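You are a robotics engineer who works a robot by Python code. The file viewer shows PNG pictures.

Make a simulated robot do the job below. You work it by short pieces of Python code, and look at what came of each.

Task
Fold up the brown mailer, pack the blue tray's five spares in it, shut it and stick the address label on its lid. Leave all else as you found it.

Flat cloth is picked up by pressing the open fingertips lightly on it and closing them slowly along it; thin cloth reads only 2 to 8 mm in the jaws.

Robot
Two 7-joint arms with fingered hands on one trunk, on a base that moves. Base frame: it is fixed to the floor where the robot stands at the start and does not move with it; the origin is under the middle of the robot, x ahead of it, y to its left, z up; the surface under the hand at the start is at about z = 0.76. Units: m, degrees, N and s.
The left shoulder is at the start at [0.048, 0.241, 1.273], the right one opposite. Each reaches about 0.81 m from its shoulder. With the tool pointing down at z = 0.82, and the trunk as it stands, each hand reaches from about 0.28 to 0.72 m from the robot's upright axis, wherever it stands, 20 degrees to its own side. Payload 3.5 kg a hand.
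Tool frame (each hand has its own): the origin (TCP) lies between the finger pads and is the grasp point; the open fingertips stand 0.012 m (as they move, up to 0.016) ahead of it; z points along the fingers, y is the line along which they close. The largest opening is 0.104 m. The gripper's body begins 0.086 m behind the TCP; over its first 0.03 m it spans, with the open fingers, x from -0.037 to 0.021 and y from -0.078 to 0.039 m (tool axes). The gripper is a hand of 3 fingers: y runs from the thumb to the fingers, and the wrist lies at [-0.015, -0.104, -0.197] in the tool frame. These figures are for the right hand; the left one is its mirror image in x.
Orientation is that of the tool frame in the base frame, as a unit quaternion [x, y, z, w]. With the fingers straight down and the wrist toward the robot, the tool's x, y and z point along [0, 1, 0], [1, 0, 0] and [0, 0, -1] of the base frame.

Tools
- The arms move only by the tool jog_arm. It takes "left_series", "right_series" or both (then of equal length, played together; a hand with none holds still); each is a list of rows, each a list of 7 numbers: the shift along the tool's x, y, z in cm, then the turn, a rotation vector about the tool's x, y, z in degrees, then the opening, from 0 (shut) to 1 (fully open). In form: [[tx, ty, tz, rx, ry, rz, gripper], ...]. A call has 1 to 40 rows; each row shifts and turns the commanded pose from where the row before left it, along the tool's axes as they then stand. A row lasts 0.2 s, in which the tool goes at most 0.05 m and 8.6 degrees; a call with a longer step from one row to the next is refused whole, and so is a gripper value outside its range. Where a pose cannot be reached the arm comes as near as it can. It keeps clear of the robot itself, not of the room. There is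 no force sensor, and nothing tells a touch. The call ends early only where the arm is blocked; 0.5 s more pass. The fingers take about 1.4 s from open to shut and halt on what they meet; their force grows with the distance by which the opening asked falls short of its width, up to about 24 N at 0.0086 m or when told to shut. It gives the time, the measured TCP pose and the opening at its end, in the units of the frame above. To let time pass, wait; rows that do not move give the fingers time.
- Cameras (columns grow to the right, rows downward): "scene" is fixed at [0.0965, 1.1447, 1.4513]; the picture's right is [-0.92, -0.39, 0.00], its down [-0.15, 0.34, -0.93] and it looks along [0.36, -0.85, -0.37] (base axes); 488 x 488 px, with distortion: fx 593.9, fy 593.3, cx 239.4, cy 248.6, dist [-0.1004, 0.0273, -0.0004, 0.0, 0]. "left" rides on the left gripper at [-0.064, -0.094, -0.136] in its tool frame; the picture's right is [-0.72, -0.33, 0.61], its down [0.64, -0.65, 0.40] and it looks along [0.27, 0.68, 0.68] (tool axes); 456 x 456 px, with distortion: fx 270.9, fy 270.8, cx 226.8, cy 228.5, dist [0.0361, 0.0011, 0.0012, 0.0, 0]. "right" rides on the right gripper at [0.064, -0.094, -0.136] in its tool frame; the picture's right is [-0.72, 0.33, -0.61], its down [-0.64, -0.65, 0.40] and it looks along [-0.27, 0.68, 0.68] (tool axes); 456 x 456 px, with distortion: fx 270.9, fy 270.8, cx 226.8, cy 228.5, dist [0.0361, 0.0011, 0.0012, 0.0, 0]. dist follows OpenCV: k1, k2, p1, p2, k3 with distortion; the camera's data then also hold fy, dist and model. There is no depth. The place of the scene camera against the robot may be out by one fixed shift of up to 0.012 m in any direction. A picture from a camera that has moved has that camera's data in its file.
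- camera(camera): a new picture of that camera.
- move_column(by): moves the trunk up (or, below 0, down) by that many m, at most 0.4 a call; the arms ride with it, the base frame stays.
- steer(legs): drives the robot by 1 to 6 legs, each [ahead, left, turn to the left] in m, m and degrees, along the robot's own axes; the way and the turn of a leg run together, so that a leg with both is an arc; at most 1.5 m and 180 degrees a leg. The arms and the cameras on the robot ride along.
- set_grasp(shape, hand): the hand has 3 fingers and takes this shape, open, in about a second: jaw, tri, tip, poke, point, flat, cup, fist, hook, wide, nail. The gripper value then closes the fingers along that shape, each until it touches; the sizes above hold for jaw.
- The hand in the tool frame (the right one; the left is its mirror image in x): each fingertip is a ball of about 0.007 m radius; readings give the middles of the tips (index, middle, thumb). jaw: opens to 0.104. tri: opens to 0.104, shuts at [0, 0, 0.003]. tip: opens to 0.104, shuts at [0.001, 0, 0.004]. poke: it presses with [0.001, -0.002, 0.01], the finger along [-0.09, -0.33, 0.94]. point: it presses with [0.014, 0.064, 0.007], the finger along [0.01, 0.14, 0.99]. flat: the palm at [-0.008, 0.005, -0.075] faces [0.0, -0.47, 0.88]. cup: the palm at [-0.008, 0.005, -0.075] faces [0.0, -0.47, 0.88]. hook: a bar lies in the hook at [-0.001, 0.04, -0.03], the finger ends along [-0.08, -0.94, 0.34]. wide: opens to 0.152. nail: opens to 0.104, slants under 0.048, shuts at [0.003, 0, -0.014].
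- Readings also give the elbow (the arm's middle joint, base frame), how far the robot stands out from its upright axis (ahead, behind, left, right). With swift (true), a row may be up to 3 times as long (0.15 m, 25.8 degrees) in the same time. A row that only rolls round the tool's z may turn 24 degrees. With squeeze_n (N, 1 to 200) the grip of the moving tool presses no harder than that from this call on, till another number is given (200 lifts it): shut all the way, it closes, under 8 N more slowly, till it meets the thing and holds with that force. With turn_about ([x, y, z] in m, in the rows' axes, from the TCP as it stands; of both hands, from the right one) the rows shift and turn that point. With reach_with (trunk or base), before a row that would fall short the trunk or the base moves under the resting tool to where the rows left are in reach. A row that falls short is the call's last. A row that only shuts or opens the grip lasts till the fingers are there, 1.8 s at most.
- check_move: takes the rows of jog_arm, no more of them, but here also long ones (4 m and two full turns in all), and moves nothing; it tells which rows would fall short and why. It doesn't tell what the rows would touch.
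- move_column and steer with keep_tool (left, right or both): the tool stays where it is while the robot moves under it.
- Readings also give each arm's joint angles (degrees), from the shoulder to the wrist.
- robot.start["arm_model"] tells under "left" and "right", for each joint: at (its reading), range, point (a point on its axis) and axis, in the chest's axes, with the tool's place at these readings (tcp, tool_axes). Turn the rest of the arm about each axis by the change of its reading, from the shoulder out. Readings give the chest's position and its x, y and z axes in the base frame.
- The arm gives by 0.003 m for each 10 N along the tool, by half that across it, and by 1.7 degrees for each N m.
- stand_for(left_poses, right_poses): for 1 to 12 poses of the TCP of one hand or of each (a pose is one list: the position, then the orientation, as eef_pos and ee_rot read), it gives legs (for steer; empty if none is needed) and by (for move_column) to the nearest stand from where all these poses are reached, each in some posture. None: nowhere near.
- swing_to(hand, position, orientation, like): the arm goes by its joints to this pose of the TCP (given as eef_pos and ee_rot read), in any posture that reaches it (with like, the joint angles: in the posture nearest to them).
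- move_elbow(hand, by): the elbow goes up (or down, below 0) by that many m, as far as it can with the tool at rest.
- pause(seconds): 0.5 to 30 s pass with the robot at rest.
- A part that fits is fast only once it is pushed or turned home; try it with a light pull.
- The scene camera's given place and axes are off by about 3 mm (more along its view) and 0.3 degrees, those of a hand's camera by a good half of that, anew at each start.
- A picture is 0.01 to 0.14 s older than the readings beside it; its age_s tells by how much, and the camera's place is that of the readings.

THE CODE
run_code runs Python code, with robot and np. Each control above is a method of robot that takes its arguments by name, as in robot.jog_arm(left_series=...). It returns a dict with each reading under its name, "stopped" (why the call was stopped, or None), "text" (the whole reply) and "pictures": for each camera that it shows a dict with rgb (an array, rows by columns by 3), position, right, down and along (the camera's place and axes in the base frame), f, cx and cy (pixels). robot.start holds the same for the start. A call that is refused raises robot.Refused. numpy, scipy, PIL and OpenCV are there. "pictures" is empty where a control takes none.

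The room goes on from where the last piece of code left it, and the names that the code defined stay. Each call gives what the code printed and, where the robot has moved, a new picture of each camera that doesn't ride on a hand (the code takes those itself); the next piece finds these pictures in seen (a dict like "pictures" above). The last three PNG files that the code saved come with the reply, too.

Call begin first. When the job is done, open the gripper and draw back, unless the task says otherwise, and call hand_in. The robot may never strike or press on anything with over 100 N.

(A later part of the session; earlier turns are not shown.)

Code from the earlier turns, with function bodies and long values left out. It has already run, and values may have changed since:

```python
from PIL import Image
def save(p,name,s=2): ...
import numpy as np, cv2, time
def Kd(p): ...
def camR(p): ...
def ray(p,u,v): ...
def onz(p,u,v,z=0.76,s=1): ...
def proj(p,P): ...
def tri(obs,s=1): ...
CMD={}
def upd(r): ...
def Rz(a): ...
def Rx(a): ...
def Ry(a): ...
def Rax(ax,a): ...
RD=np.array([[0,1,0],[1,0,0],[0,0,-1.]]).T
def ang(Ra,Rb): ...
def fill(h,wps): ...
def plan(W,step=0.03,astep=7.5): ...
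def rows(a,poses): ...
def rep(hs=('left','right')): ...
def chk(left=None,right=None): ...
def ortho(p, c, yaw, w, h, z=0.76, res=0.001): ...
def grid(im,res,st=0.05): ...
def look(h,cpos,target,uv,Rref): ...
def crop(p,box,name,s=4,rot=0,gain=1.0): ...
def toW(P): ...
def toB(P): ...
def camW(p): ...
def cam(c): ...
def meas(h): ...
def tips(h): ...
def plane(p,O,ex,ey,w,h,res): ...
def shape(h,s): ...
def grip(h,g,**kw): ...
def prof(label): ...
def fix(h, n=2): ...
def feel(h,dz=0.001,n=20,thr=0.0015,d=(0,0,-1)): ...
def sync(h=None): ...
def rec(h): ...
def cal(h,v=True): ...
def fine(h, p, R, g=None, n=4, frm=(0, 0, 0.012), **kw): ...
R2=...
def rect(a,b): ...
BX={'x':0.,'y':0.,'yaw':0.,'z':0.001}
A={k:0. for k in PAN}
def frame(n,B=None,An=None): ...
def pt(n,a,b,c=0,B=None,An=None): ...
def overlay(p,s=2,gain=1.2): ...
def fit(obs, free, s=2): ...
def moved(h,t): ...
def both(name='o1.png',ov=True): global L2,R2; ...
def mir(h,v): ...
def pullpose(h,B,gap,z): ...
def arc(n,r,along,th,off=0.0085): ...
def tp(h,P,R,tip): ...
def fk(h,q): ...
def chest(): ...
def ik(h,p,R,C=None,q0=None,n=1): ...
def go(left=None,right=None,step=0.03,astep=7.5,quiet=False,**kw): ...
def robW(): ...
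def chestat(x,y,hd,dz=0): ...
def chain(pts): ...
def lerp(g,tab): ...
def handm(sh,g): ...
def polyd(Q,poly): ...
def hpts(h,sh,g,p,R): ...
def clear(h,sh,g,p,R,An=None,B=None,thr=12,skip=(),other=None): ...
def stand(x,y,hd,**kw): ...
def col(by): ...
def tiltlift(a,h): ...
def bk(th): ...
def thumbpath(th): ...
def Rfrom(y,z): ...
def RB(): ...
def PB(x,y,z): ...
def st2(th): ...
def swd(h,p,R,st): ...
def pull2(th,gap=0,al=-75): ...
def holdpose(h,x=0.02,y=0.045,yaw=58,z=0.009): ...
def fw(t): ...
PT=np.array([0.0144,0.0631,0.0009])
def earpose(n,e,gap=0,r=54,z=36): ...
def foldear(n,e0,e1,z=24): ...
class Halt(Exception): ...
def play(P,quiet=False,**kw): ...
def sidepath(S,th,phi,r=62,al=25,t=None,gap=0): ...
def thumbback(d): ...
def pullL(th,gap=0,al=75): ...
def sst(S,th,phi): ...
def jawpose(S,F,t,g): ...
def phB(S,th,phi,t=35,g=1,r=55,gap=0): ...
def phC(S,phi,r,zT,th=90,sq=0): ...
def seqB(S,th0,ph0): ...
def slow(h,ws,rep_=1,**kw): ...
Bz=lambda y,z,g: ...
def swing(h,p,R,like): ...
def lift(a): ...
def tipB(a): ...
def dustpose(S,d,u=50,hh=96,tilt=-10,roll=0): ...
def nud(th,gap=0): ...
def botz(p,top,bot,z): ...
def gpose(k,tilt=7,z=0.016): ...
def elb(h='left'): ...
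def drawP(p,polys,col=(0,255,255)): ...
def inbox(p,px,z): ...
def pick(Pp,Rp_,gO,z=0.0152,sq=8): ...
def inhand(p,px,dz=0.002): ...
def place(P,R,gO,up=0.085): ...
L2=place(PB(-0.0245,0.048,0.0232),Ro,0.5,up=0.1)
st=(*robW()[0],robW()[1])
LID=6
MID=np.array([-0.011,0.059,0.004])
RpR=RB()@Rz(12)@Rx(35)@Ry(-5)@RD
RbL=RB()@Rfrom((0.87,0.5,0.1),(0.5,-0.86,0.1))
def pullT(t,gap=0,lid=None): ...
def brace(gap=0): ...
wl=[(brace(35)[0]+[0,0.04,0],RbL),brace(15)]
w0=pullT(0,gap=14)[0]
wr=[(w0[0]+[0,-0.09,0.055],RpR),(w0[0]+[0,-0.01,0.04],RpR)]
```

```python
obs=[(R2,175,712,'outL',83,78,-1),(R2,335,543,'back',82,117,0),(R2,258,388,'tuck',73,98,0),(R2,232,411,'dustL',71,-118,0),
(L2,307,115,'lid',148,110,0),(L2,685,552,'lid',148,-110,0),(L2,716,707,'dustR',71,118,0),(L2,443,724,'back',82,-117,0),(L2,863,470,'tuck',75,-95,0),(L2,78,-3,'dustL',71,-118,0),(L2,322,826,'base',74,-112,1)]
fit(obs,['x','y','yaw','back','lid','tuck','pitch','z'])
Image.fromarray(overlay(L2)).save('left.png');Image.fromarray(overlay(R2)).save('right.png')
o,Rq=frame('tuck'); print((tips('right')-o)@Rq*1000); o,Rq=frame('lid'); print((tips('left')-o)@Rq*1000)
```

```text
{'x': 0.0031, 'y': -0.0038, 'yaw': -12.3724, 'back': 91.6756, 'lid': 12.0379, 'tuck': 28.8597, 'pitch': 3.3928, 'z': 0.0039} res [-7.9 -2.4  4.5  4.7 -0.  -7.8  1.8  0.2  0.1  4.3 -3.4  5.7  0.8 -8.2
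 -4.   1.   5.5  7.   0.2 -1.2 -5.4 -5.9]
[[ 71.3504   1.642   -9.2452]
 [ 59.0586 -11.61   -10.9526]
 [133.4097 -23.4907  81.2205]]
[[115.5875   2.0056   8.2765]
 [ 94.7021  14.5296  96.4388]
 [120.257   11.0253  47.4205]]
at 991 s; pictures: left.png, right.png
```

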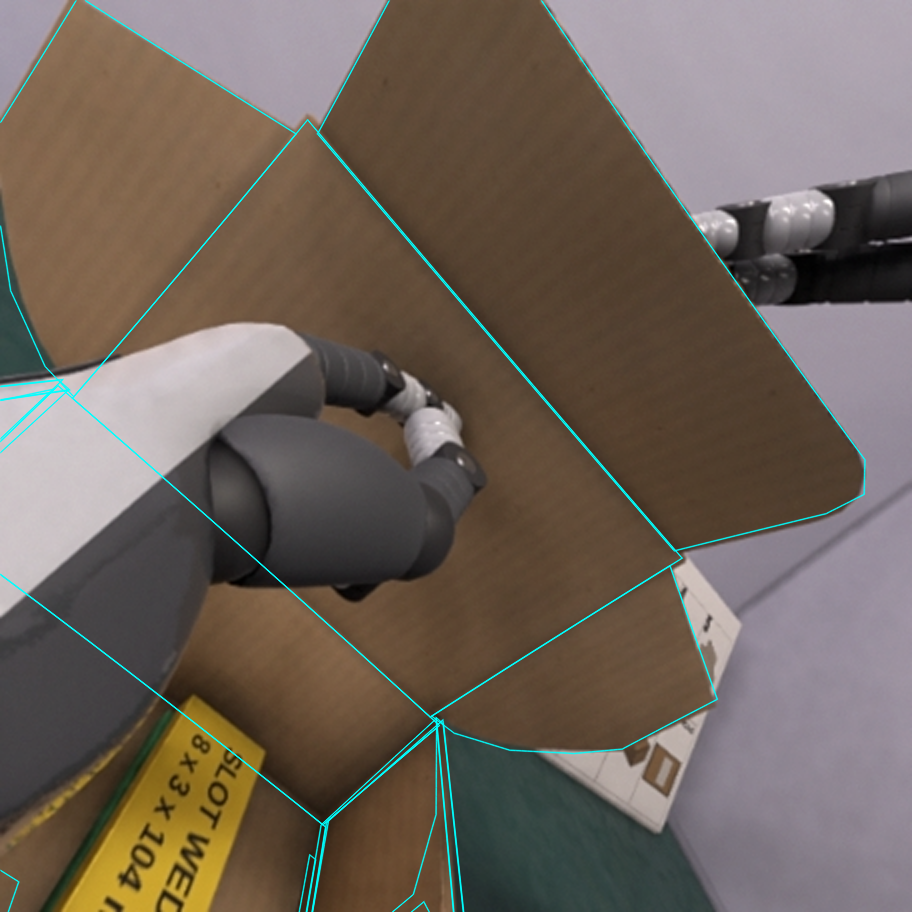

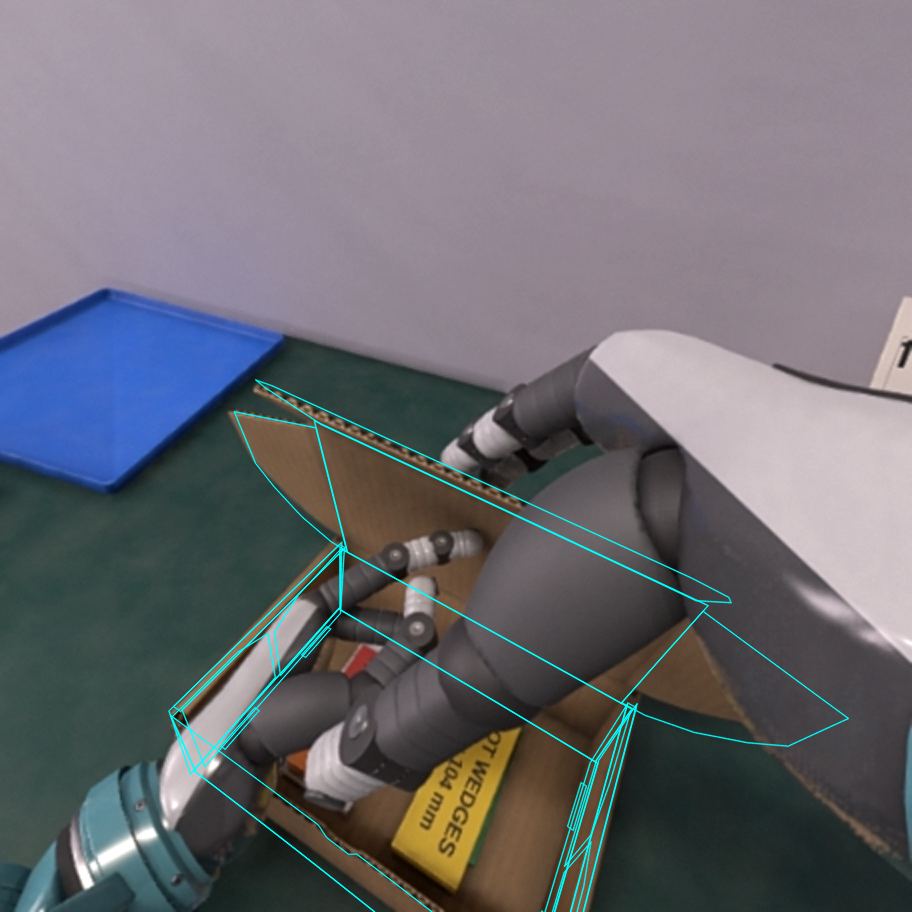

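```python
BX.update(pitch=0,z=0.001); fit(obs,['x','y','yaw','back','lid','tuck'])
o,Rq=frame('tuck'); cur=(tips('right')[1]-o)@Rq*1000; print(cur); o,Rq=frame('lid'); print((tips('left')[0]-o)@Rq*1000)
def pullT2(t,s,lid=None,b=None):
    An=dict(A,tuck=t,lid=A['lid'] if lid is None else lid)
    return tp('right',pt('tuck',s,cur[1] if b is None else b,-8.5,An=An),RpR,MID),An
seq=[(38,56),(48,53),(58,50)]
for t,s in seq:
    w,An=pullT2(t,s); print(t,np.round(w[0],3),clear('right','jaw',1,*w,An=An,thr=15,other=('point',1,*CMD['left'][:2])),'|',clear('left','point',1,*CMD['left'][:2],An=An,thr=15))
go(right=[pullT2(t,s)[0] for t,s in seq],step=0.005)
A['tuck']=58; rep(); both()
```

```text
{'x': 0.006, 'y': -0.0029, 'yaw': -13.0013, 'back': 88.9235, 'lid': 12.1404, 'tuck': 29.5898} res [ -9.5   2.8   6.3   0.4  -3.2  -8.6   3.3  -3.7   1.4   0.5  -1.    3.6
   3.7  -8.7  -2.6  -2.5   9.5   6.1   5.2  -2.5  -3.7 -11. ]
[ 57.7416 -12.857  -11.7726]
[114.5001   1.0476   8.9405]
38 [-0.044 -0.009  0.276] middle/tuck:0 index/tuck:5 | index/lid:-5
48 [-0.049 -0.008  0.268] middle/tuck:0 index/tuck:7 | index/lid:-5
58 [-0.051 -0.008  0.259] middle/tuck:0 index/tuck:8 | index/lid:-5
right t 994.8 pos [-0.0505 -0.0072  0.2605] err mm [0.7 0.6 1.6] aerr 0.4 w 0.095 q [101.2, 37.0, -99.8, 128.9, 35.7, -60.5, 122.5]
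left t 994.8 pos [-0.0029 -0.0332  0.1724] err mm [-2.3  0.6 -1.1] aerr 0.4 w 0.0001 q [15.3, 12.4, -38.0, 94.9, 60.6, 6.5, 42.6]
right t 994.8 pos [-0.0505 -0.0072  0.2605] err mm [0.7 0.6 1.6] aerr 0.4 w 0.095 q [101.2, 37.0, -99.8, 128.9, 35.7, -60.5, 122.5]
at 995 s; pictures: scene, left.png, right.png
```

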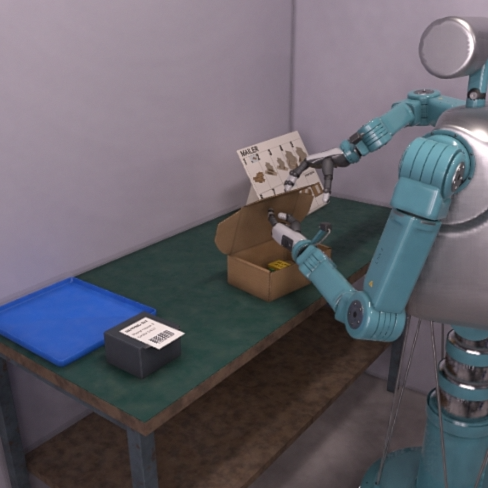

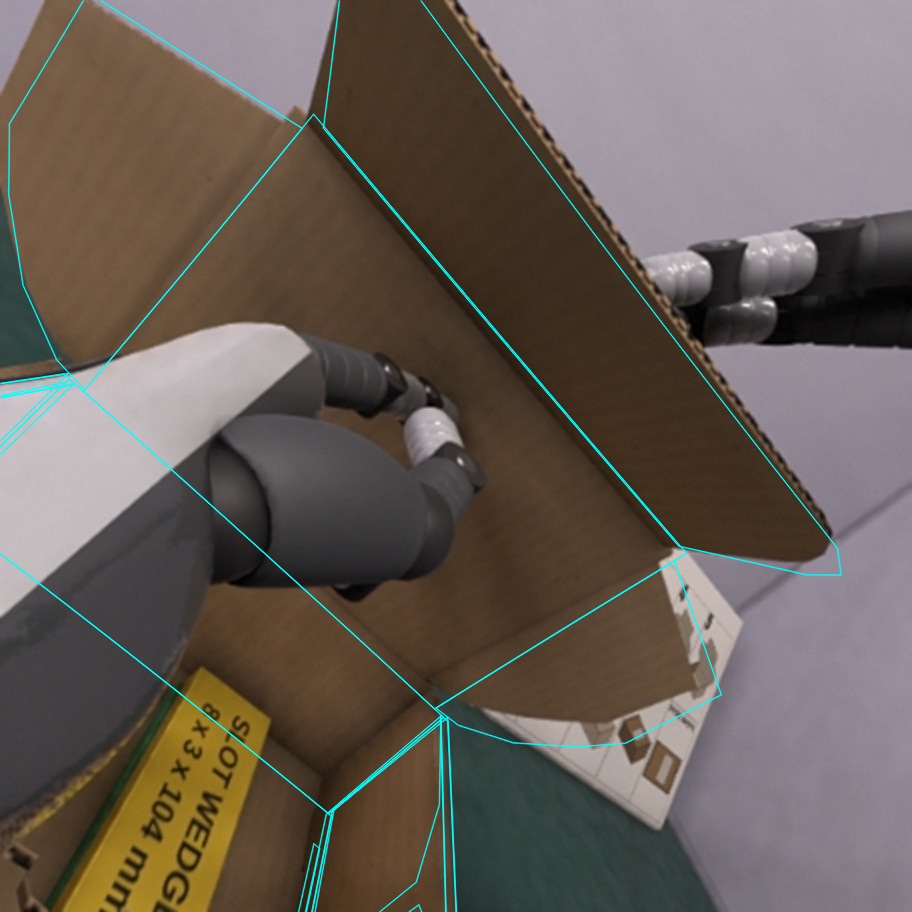

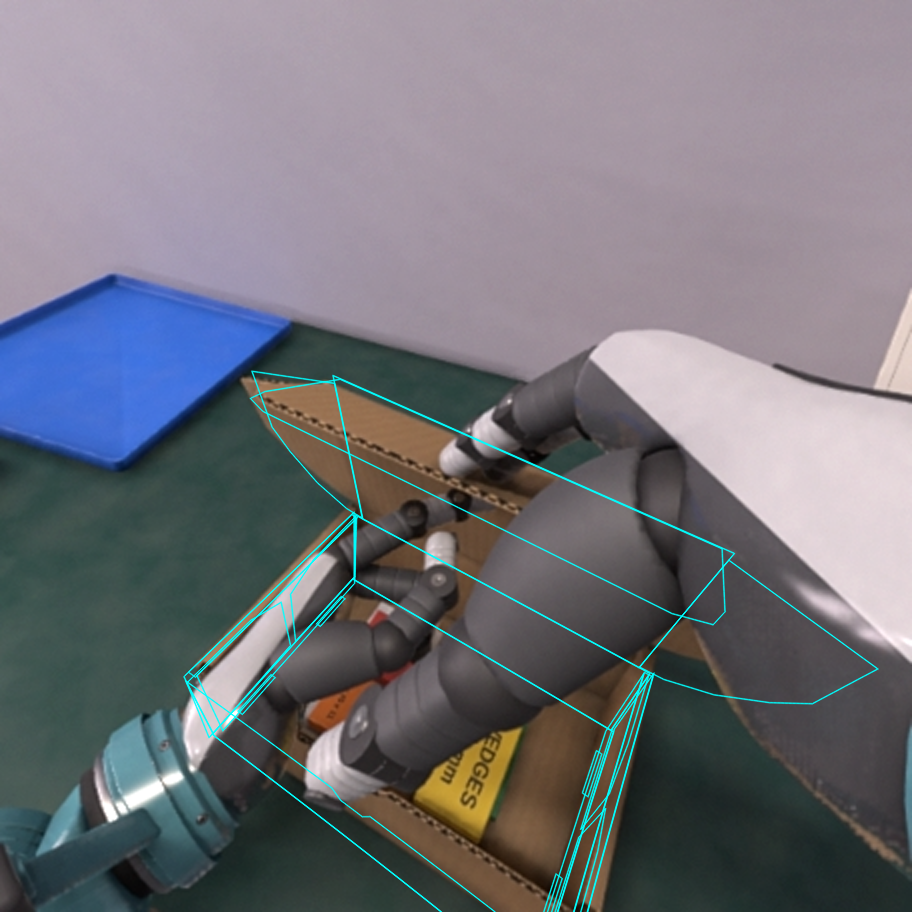

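```python
obs=[(R2,192,668,'outL',83,78,-1),(R2,350,513,'back',82,117,0),(R2,256,393,'tuck',73,98,0),(R2,241,379,'dustL',71,-118,0),
(L2,296,106,'lid',148,110,0),(L2,668,548,'lid',148,-110,0),(L2,697,688,'dustR',71,118,0),(L2,432,684,'back',82,-117,0),(L2,831,538,'tuck',75,-95,0),(L2,322,778,'base',74,-112,1),(L2,10,850,'front',81.5,12,0)]
fit(obs,['x','y','yaw','back','lid','tuck','pitch','z'])
Image.fromarray(overlay(L2)).save('left.png');Image.fromarray(overlay(R2)).save('right.png')
o,Rq=frame('tuck'); print((tips('right')-o)@Rq*1000); o,Rq=frame('lid'); print((tips('left')-o)@Rq*1000)
```

```text
{'x': 0.0339, 'y': 0.0043, 'yaw': -16.0221, 'back': 92.6114, 'lid': 7.9322, 'tuck': 50.1927, 'pitch': -5.4228, 'z': -0.0071} res [  8.6 -26.9   9.  -15.9 -18.9  -8.9  11.7 -16.4 -14.8  -6.6  -1.9  -2.
   8.8   5.7  -4.6  14.7 -13.   -5.3  -7.   -8.8  16.6  24.9]
[[ 67.1343 -14.53   -15.9842]
 [ 50.5529 -26.32   -14.6443]
 [159.0837 -47.7303  34.9377]]
[[117.5863  -8.9216   6.7794]
 [106.4034  -4.4023 100.2896]
 [126.6146  -5.1277  48.723 ]]
at 995 s; pictures: left.png, right.png
```

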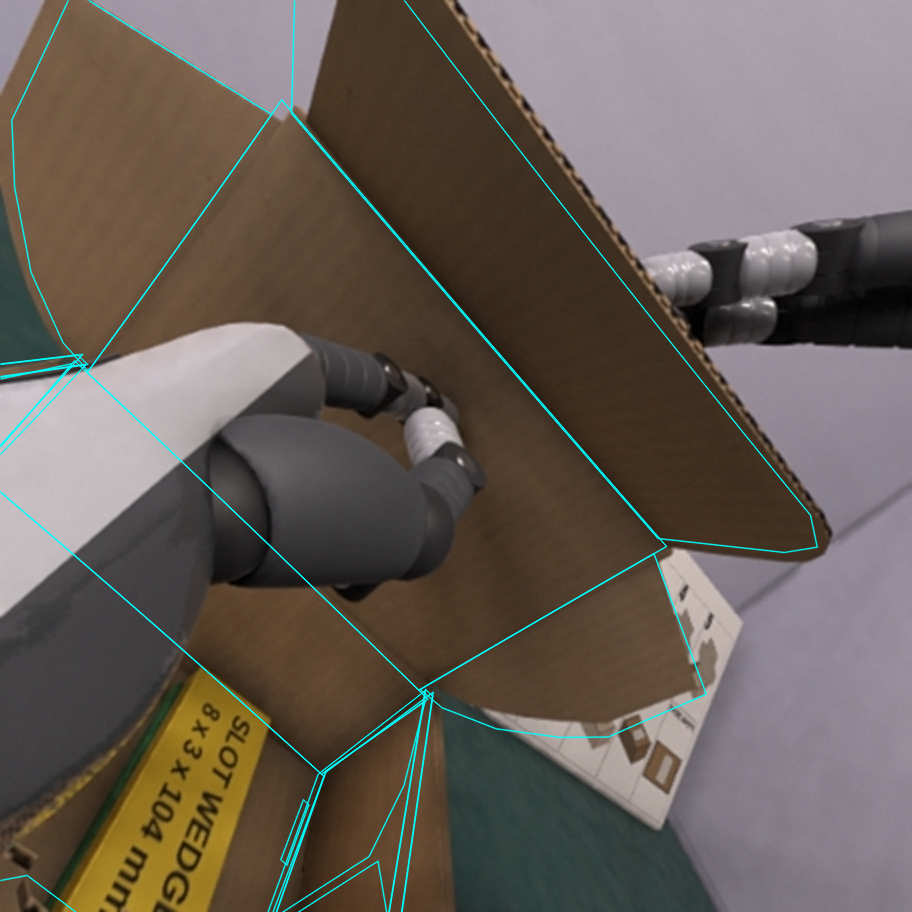

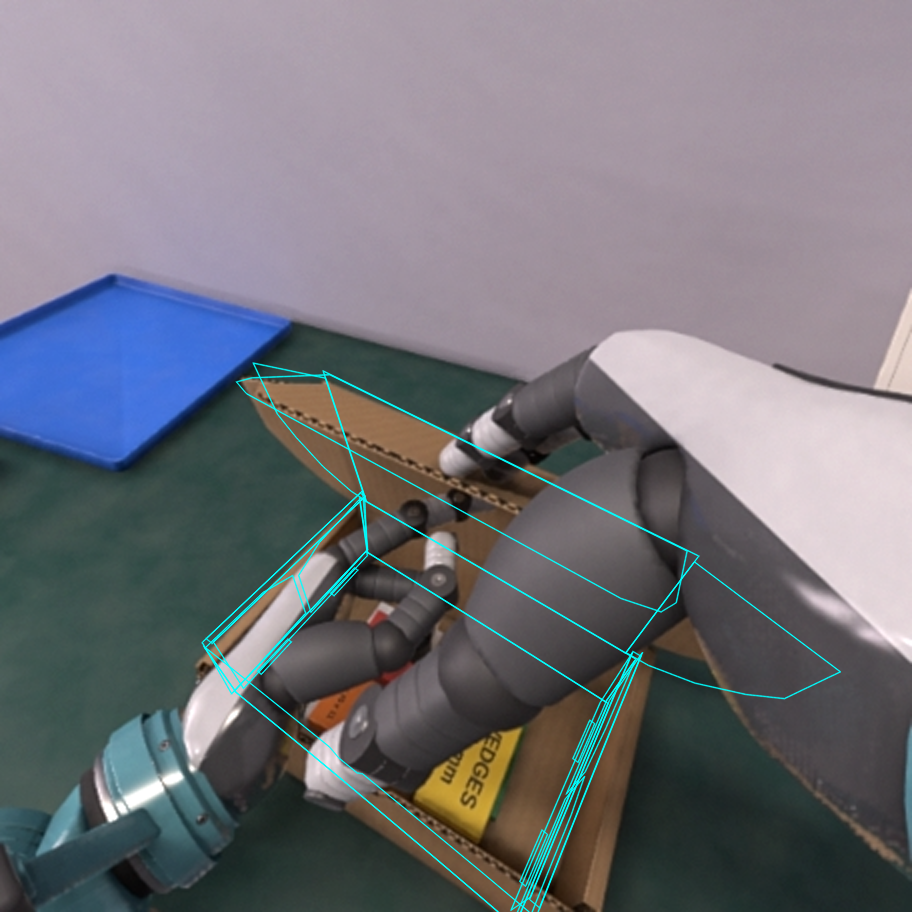

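```python
obs=obs[:-1]+[(L2,10,850,'front',81.5,-12,0),(R2,650,652,'outR',83,78,-1)]
BX.update(pitch=0,z=0.001,x=0.015,y=-0.003,yaw=-11)
fit(obs,['x','y','yaw','back','lid','tuck'])
Image.fromarray(overlay(L2)).save('left.png');Image.fromarray(overlay(R2)).save('right.png')
o,Rq=frame('tuck'); print((tips('right')-o)@Rq*1000); o,Rq=frame('lid'); print((tips('left')-o)@Rq*1000)
```

```text
{'x': 0.0156, 'y': -0.0012, 'yaw': -11.3653, 'back': 85.5634, 'lid': 20.8583, 'tuck': 46.5524} res [-3.3 -2.3  6.7 -9.6 -9.5 -2.2  2.5 -5.9 -3.1 -0.6  1.  -1.3  3.1 -8.7
  2.4  3.4  1.3  0.8 -3.4  4.5  5.1  2.2  0.   1.2]
[[ 68.4727  -2.8926 -10.5749]
 [ 52.7383 -15.8311  -9.7014]
 [159.5442 -27.484   46.4447]]
[[116.7451  -1.9025   8.2997]
 [106.1209   9.6512 101.2689]
 [125.9793   5.3545  49.7392]]
at 995 s; pictures: left.png, right.png
```

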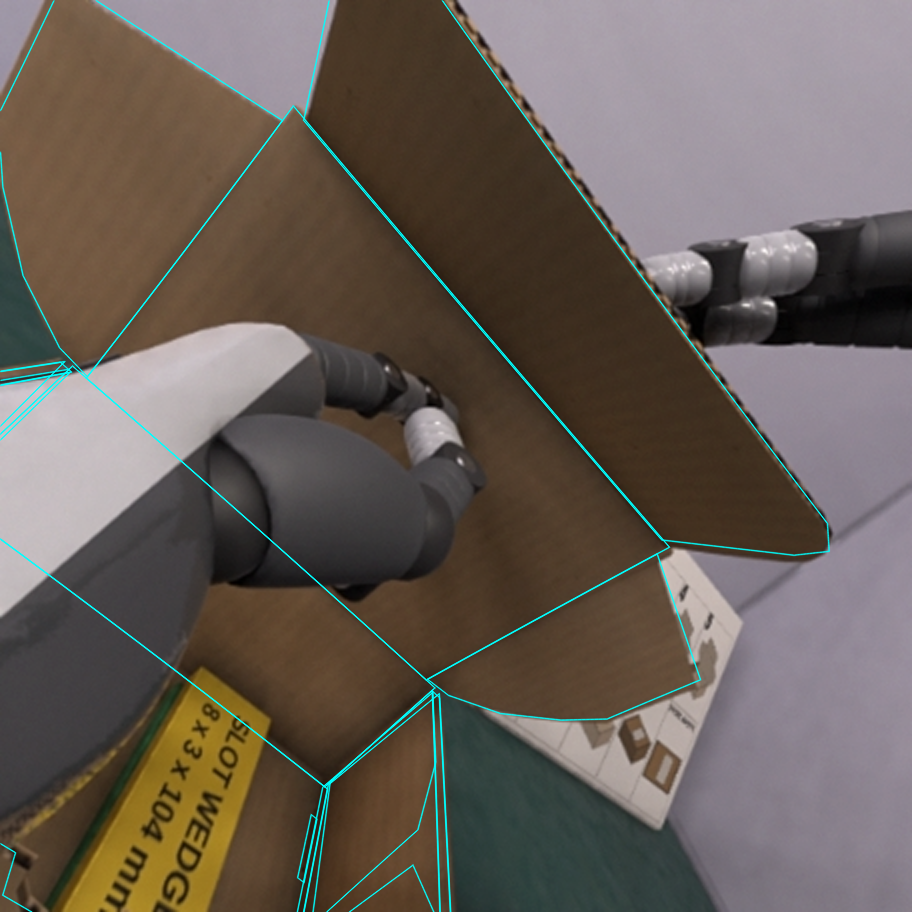

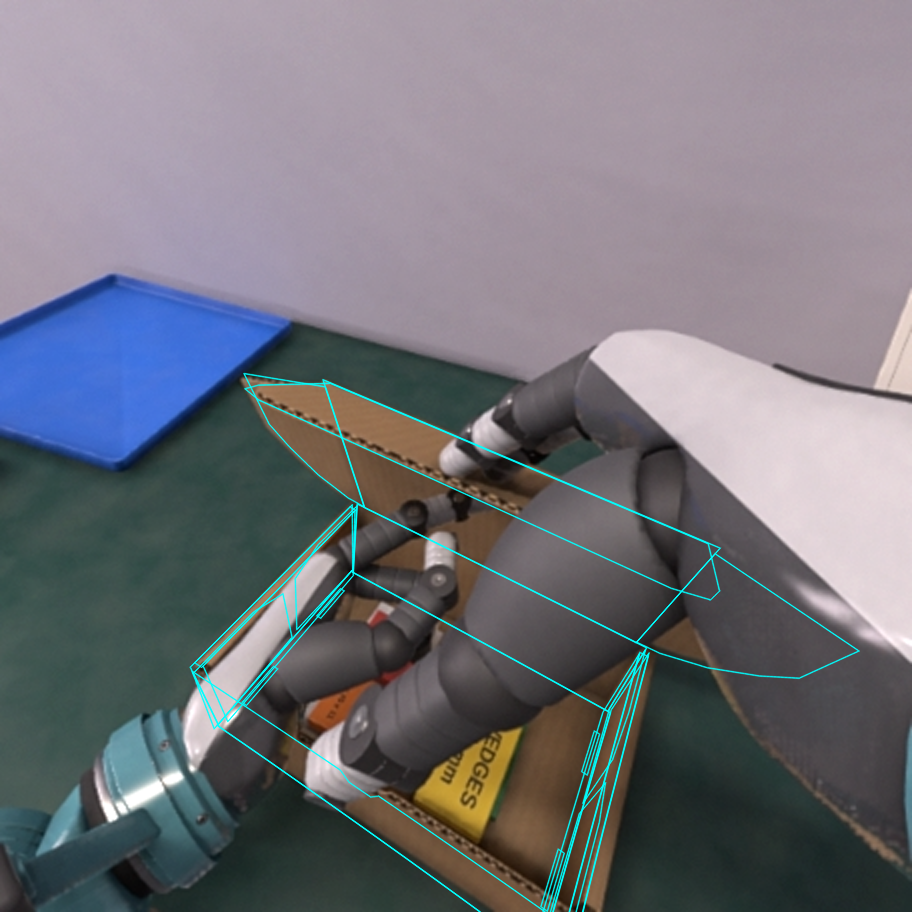

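```python
o,Rq=frame('tuck'); cur=(tips('right')[1]-o)@Rq*1000
seq=[(56,51),(66,49),(77,47.5)]
for t,s in seq:
    w,An=pullT2(t,s); print(t,np.round(w[0],3),clear('right','jaw',1,*w,An=An,thr=15,other=('point',1,*CMD['left'][:2])),'|',clear('left','point',1,*CMD['left'][:2],An=An,thr=15))
go(right=[pullT2(t,s)[0] for t,s in seq],step=0.005)
A['tuck']=77; rep(); both()
```

```text
56 [-0.053 -0.007  0.253] middle/tuck:0 index/tuck:8 | index/lid:-3
66 [-0.054 -0.007  0.244] middle/tuck:0 index/tuck:9 | index/lid:-3
77 [-0.054 -0.006  0.235] middle/tuck:0 index/tuck:10 | index/lid:-3
right t 999.0 pos [-0.0551 -0.0059  0.2379] err mm [-0.7  0.6  2.7] aerr 0.8 w 0.098 q [97.9, 36.5, -101.8, 128.9, 30.2, -60.6, 124.5]
left t 999.0 pos [-0.0007 -0.0333  0.1742] err mm [-0.1  0.4  0.7] aerr 0.1 w 0.0961 q [15.8, 12.6, -38.3, 94.7, 60.6, 6.9, 42.9]
right t 999.0 pos [-0.0551 -0.0059  0.2379] err mm [-0.7  0.6  2.7] aerr 0.8 w 0.098 q [97.9, 36.5, -101.8, 128.9, 30.2, -60.6, 124.5]
at 1000 s; pictures: scene, left.png, right.png
```

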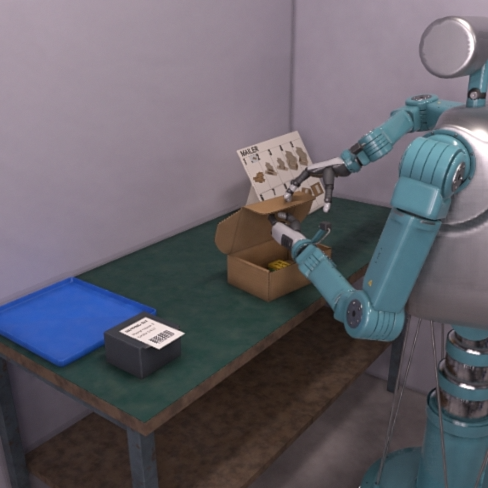

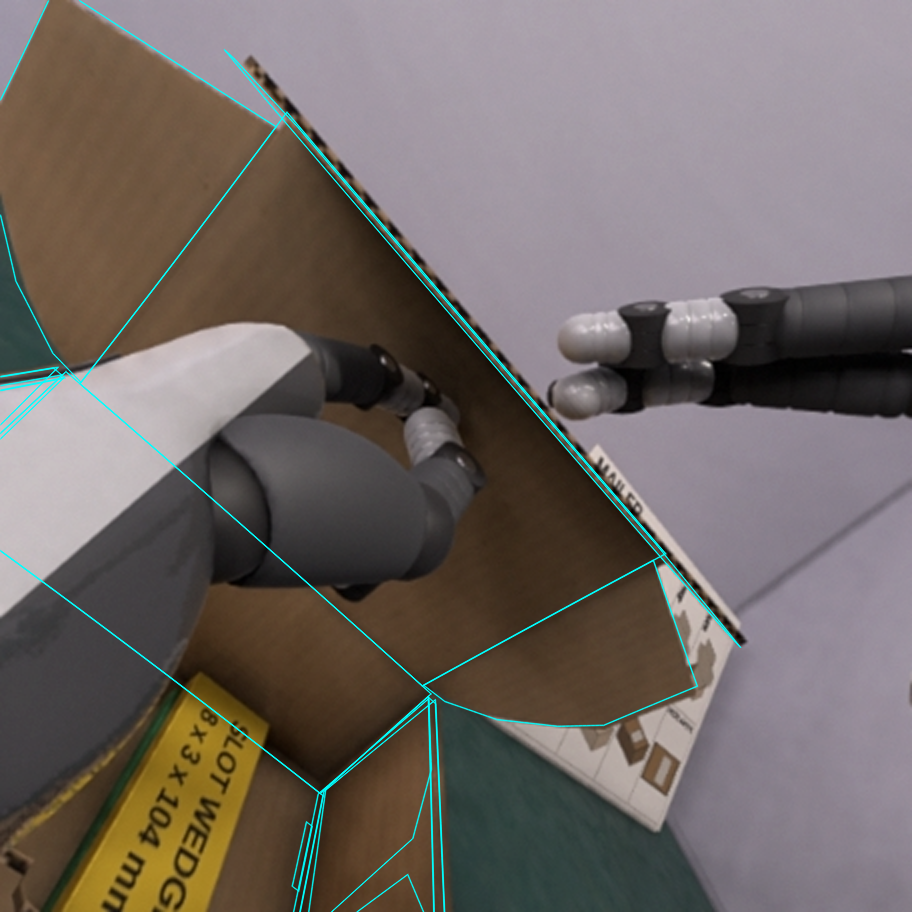

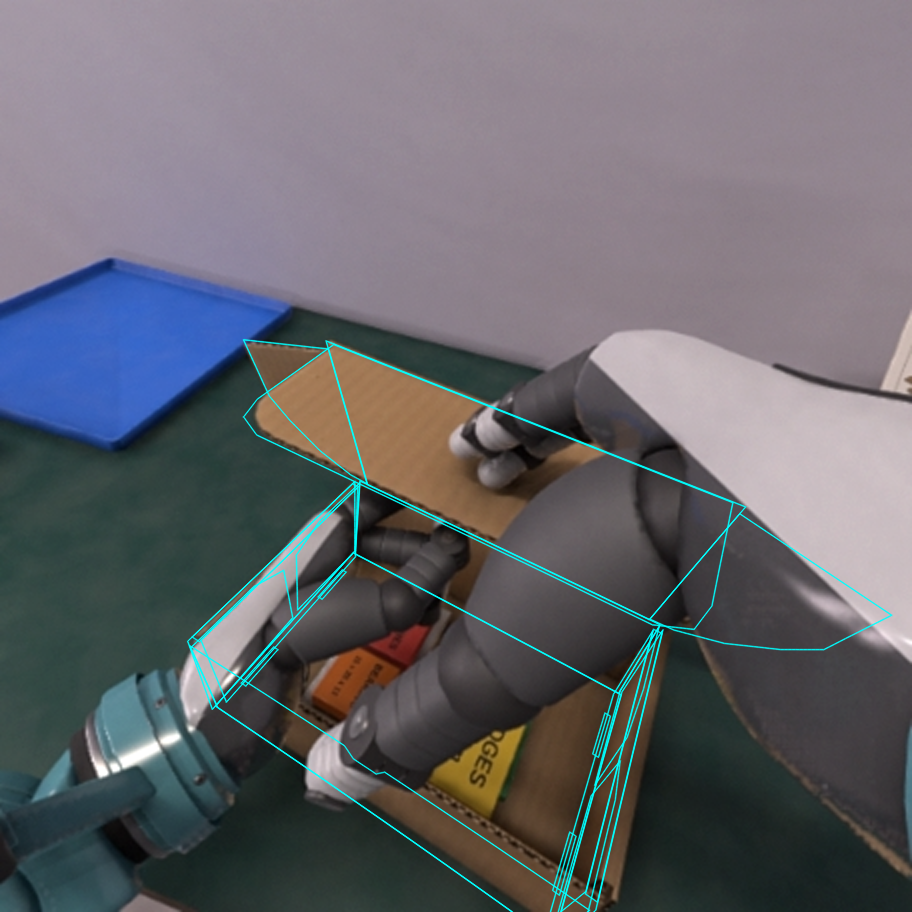

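```python
pL=CMD['left'][0].copy()
wl=[(pL+[-0.012,0.01,-0.004],RbL),(pL+[-0.04,0.07,-0.008],RbL),(pL+[-0.075,0.14,-0.008],RbL)]
for w in wl: print(clear('left','point',1,*w,thr=20))
r=chk(left=wl)
go(left=wl[:1],step=0.004); L1=cam('left'); Image.fromarray(overlay(L1)).save('l1.png')
go(left=wl[1:],step=0.02)
seq=[(88,46),(98,45),(108,44)]
for t,s in seq:
    w,An=pullT2(t,s); print(t,np.round(w[0],3),clear('right','jaw',1,*w,An=An,thr=15,other=('point',1,*CMD['left'][:2])),'|',clear('left','point',1,*CMD['left'][:2],An=An,thr=15))
go(right=[pullT2(t,s)[0] for t,s in seq],step=0.005)
A['tuck']=108; rep(); both()
```

```text
index/lid:12


every row is in reach
left fingertips at the last pose, as now bent (base frame): [[0.569, -0.129, 0.946], [0.497, -0.082, 0.91], [0.535, -0.105, 0.943]]
left t 1003.2 pos [-0.0149 -0.024   0.17  ] err mm [-2.4 -0.3  0.5] aerr 0.2 w 0.0961 q [14.0, 15.0, -39.0, 96.9, 60.5, 8.2, 43.6]
left t 1006.3 pos [-0.0738  0.1093  0.1664] err mm [1.7 3.  0.9] aerr 0.2 w 0.0961 q [5.7, 44.8, -41.5, 110.4, 60.0, 23.2, 60.5]
88 [-0.053 -0.007  0.226] middle/tuck:0 index/tuck:11 | 
98 [-0.051 -0.007  0.219] middle/tuck:0 index/tuck:10 | 
108 [-0.048 -0.008  0.212] middle/tuck:0 index/tuck:10 | 
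right t 1008.1 pos [-0.0487 -0.0066  0.213 ] err mm [-1.   1.2  1.3] aerr 0.5 w 0.0974 q [94.3, 36.5, -102.7, 126.3, 26.5, -58.2, 124.0]
left t 1008.1 pos [-0.0738  0.1093  0.1664] err mm [1.7 3.  0.9] aerr 0.2 w 0.0961 q [5.7, 44.8, -41.5, 110.4, 60.0, 23.2, 60.5]
right t 1008.1 pos [-0.0487 -0.0066  0.213 ] err mm [-1.   1.2  1.3] aerr 0.5 w 0.0974 q [94.3, 36.5, -102.7, 126.3, 26.5, -58.2, 124.0]
at 1009 s; pictures: scene, l1.png, left.png, right.png
```

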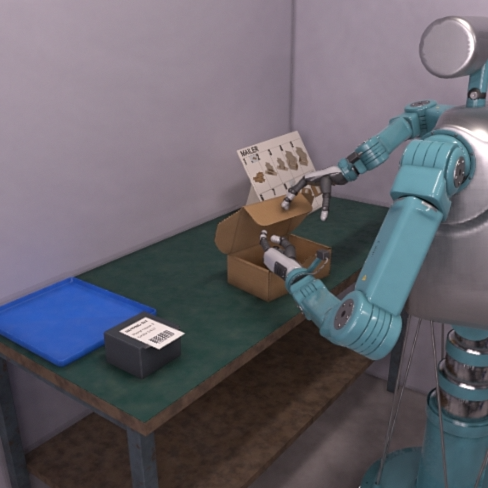

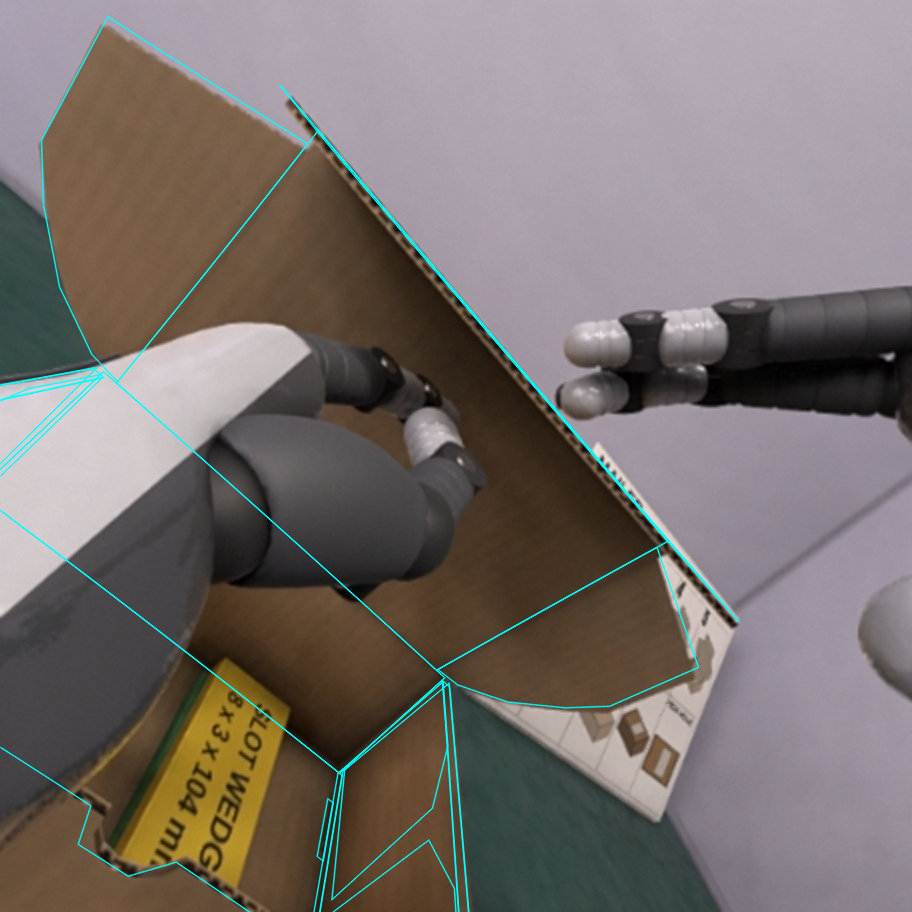

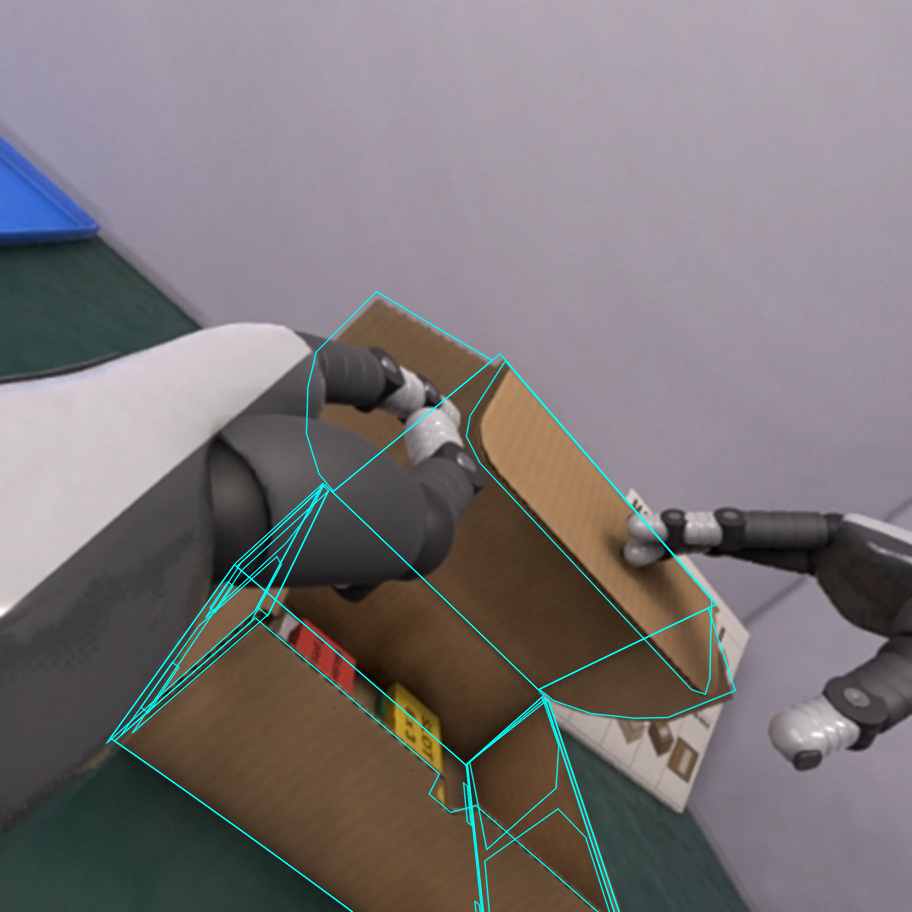

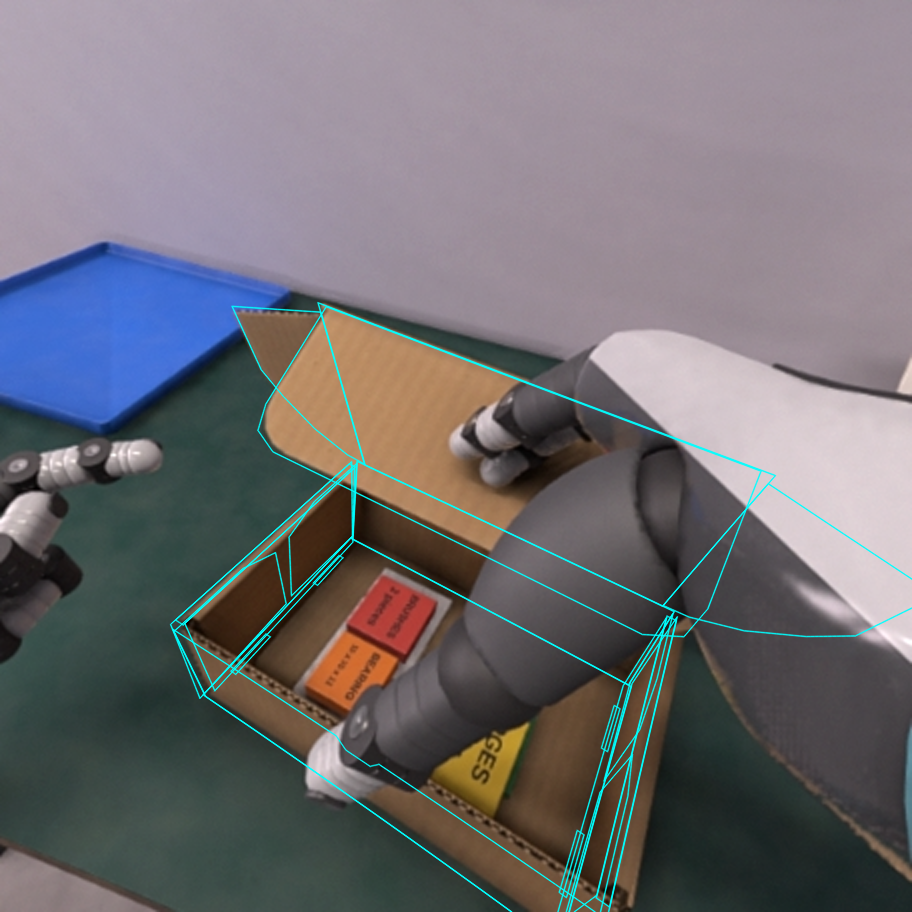

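```python
go(right=[pullT2(t,s)[0] for t,s in [(98,45),(88,46),(77,47.5),(66,49)]]+[pullT2(62,50,lid=12)[0],pullT2(55,52,lid=4)[0]],step=0.007)
p=CMD['right'][0]
go(right=[(p+[0,-0.01,0.03],RpR),(p+[-0.04,-0.12,0.03],RpR)],step=0.02)
A.update(tuck=62,lid=6); rep(); both()
```

```text
right t 1014.5 pos [-0.0011 -0.0162  0.2731] err mm [1.  0.8 0.4] aerr 0.4 w 0.0979 q [104.0, 37.3, -99.9, 118.8, 43.5, -52.3, 114.0]
right t 1016.7 pos [-0.0445 -0.1352  0.3041] err mm [-2.4  1.8  1.4] aerr 0.3 w 0.0979 q [110.4, 64.0, -101.1, 132.7, 55.7, -46.4, 97.8]
left t 1016.7 pos [-0.0733  0.1094  0.1662] err mm [2.2 3.1 0.7] aerr 0.2 w 0.0961 q [5.8, 44.8, -41.7, 110.2, 59.9, 23.4, 60.7]
right t 1016.7 pos [-0.0445 -0.1352  0.3041] err mm [-2.4  1.8  1.4] aerr 0.3 w 0.0979 q [110.4, 64.0, -101.1, 132.7, 55.7, -46.4, 97.8]
at 1017 s; pictures: scene, left.png, right.png
```

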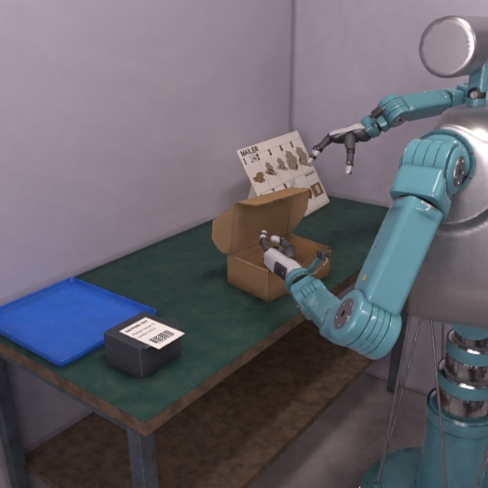

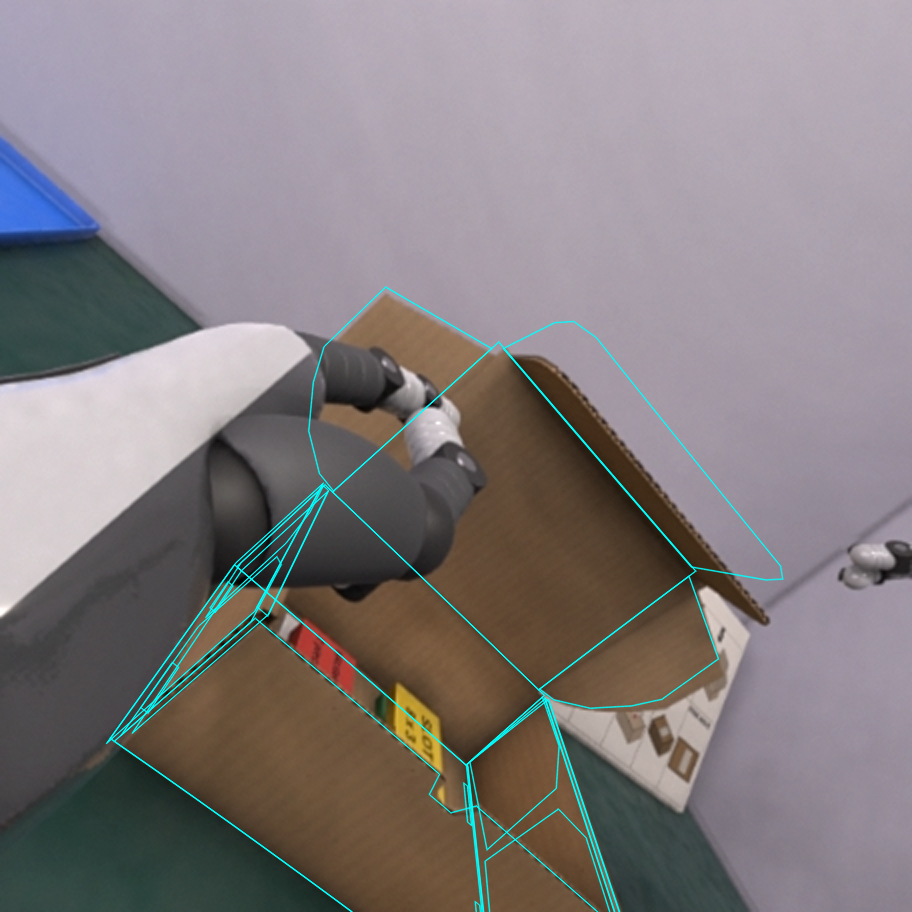

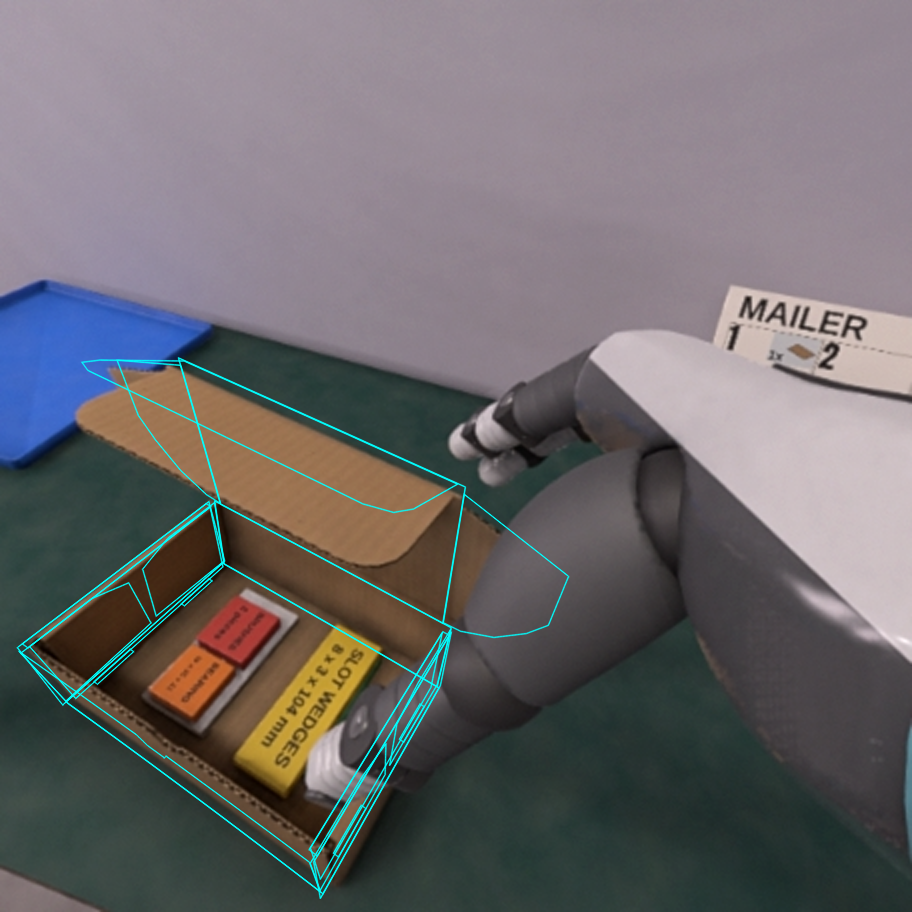

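```python
obs=[(R2,175,368,'lid',148,110,0),(R2,459,493,'lid',148,-110,0),(R2,78,416,'tuck',73,98,0),(R2,388,565,'tuck',73,-98,0),(R2,107,368,'dustL',71,-118,0),(R2,30,648,'outL',83,78,0),(R2,343,881,'base',-76,-120,0),(R2,226,565,'base',74,112,1),
(L2,545,362,'tuck',73,98,0),(L2,768,622,'tuck',73,-98,0),(L2,385,292,'dustL',71,-118,0),(L2,719,662,'dustR',71,118,0),(L2,112,742,'base',-76,120,0),(L2,547,697,'back',82,-117,0),(L2,442,775,'front',81.5,-12,0)]
fit(obs,['x','y','yaw','back','lid','tuck','front','dustL','dustR'])
Image.fromarray(overlay(L2)).save('left.png');Image.fromarray(overlay(R2)).save('right.png')
```

```text
{'x': 0.0201, 'y': -0.0057, 'yaw': -10.0957, 'back': 91.6022, 'lid': 0.7351, 'tuck': 82.3901, 'front': 86.2654, 'dustL': 1.0504, 'dustR': 1.8964} res [ -4.5  -4.9   6.7  -2.2  -1.3   0.7 -10.1  -0.4  -1.2  -1.7  -3.3  -0.4
  -5.1   4.8   4.2   0.1   7.    5.   -6.8  -6.    1.8  -3.4   1.4  -1.1
   9.2  -2.3  -1.2  -0.1   4.8  -0.1]
at 1017 s; pictures: left.png, right.png
```

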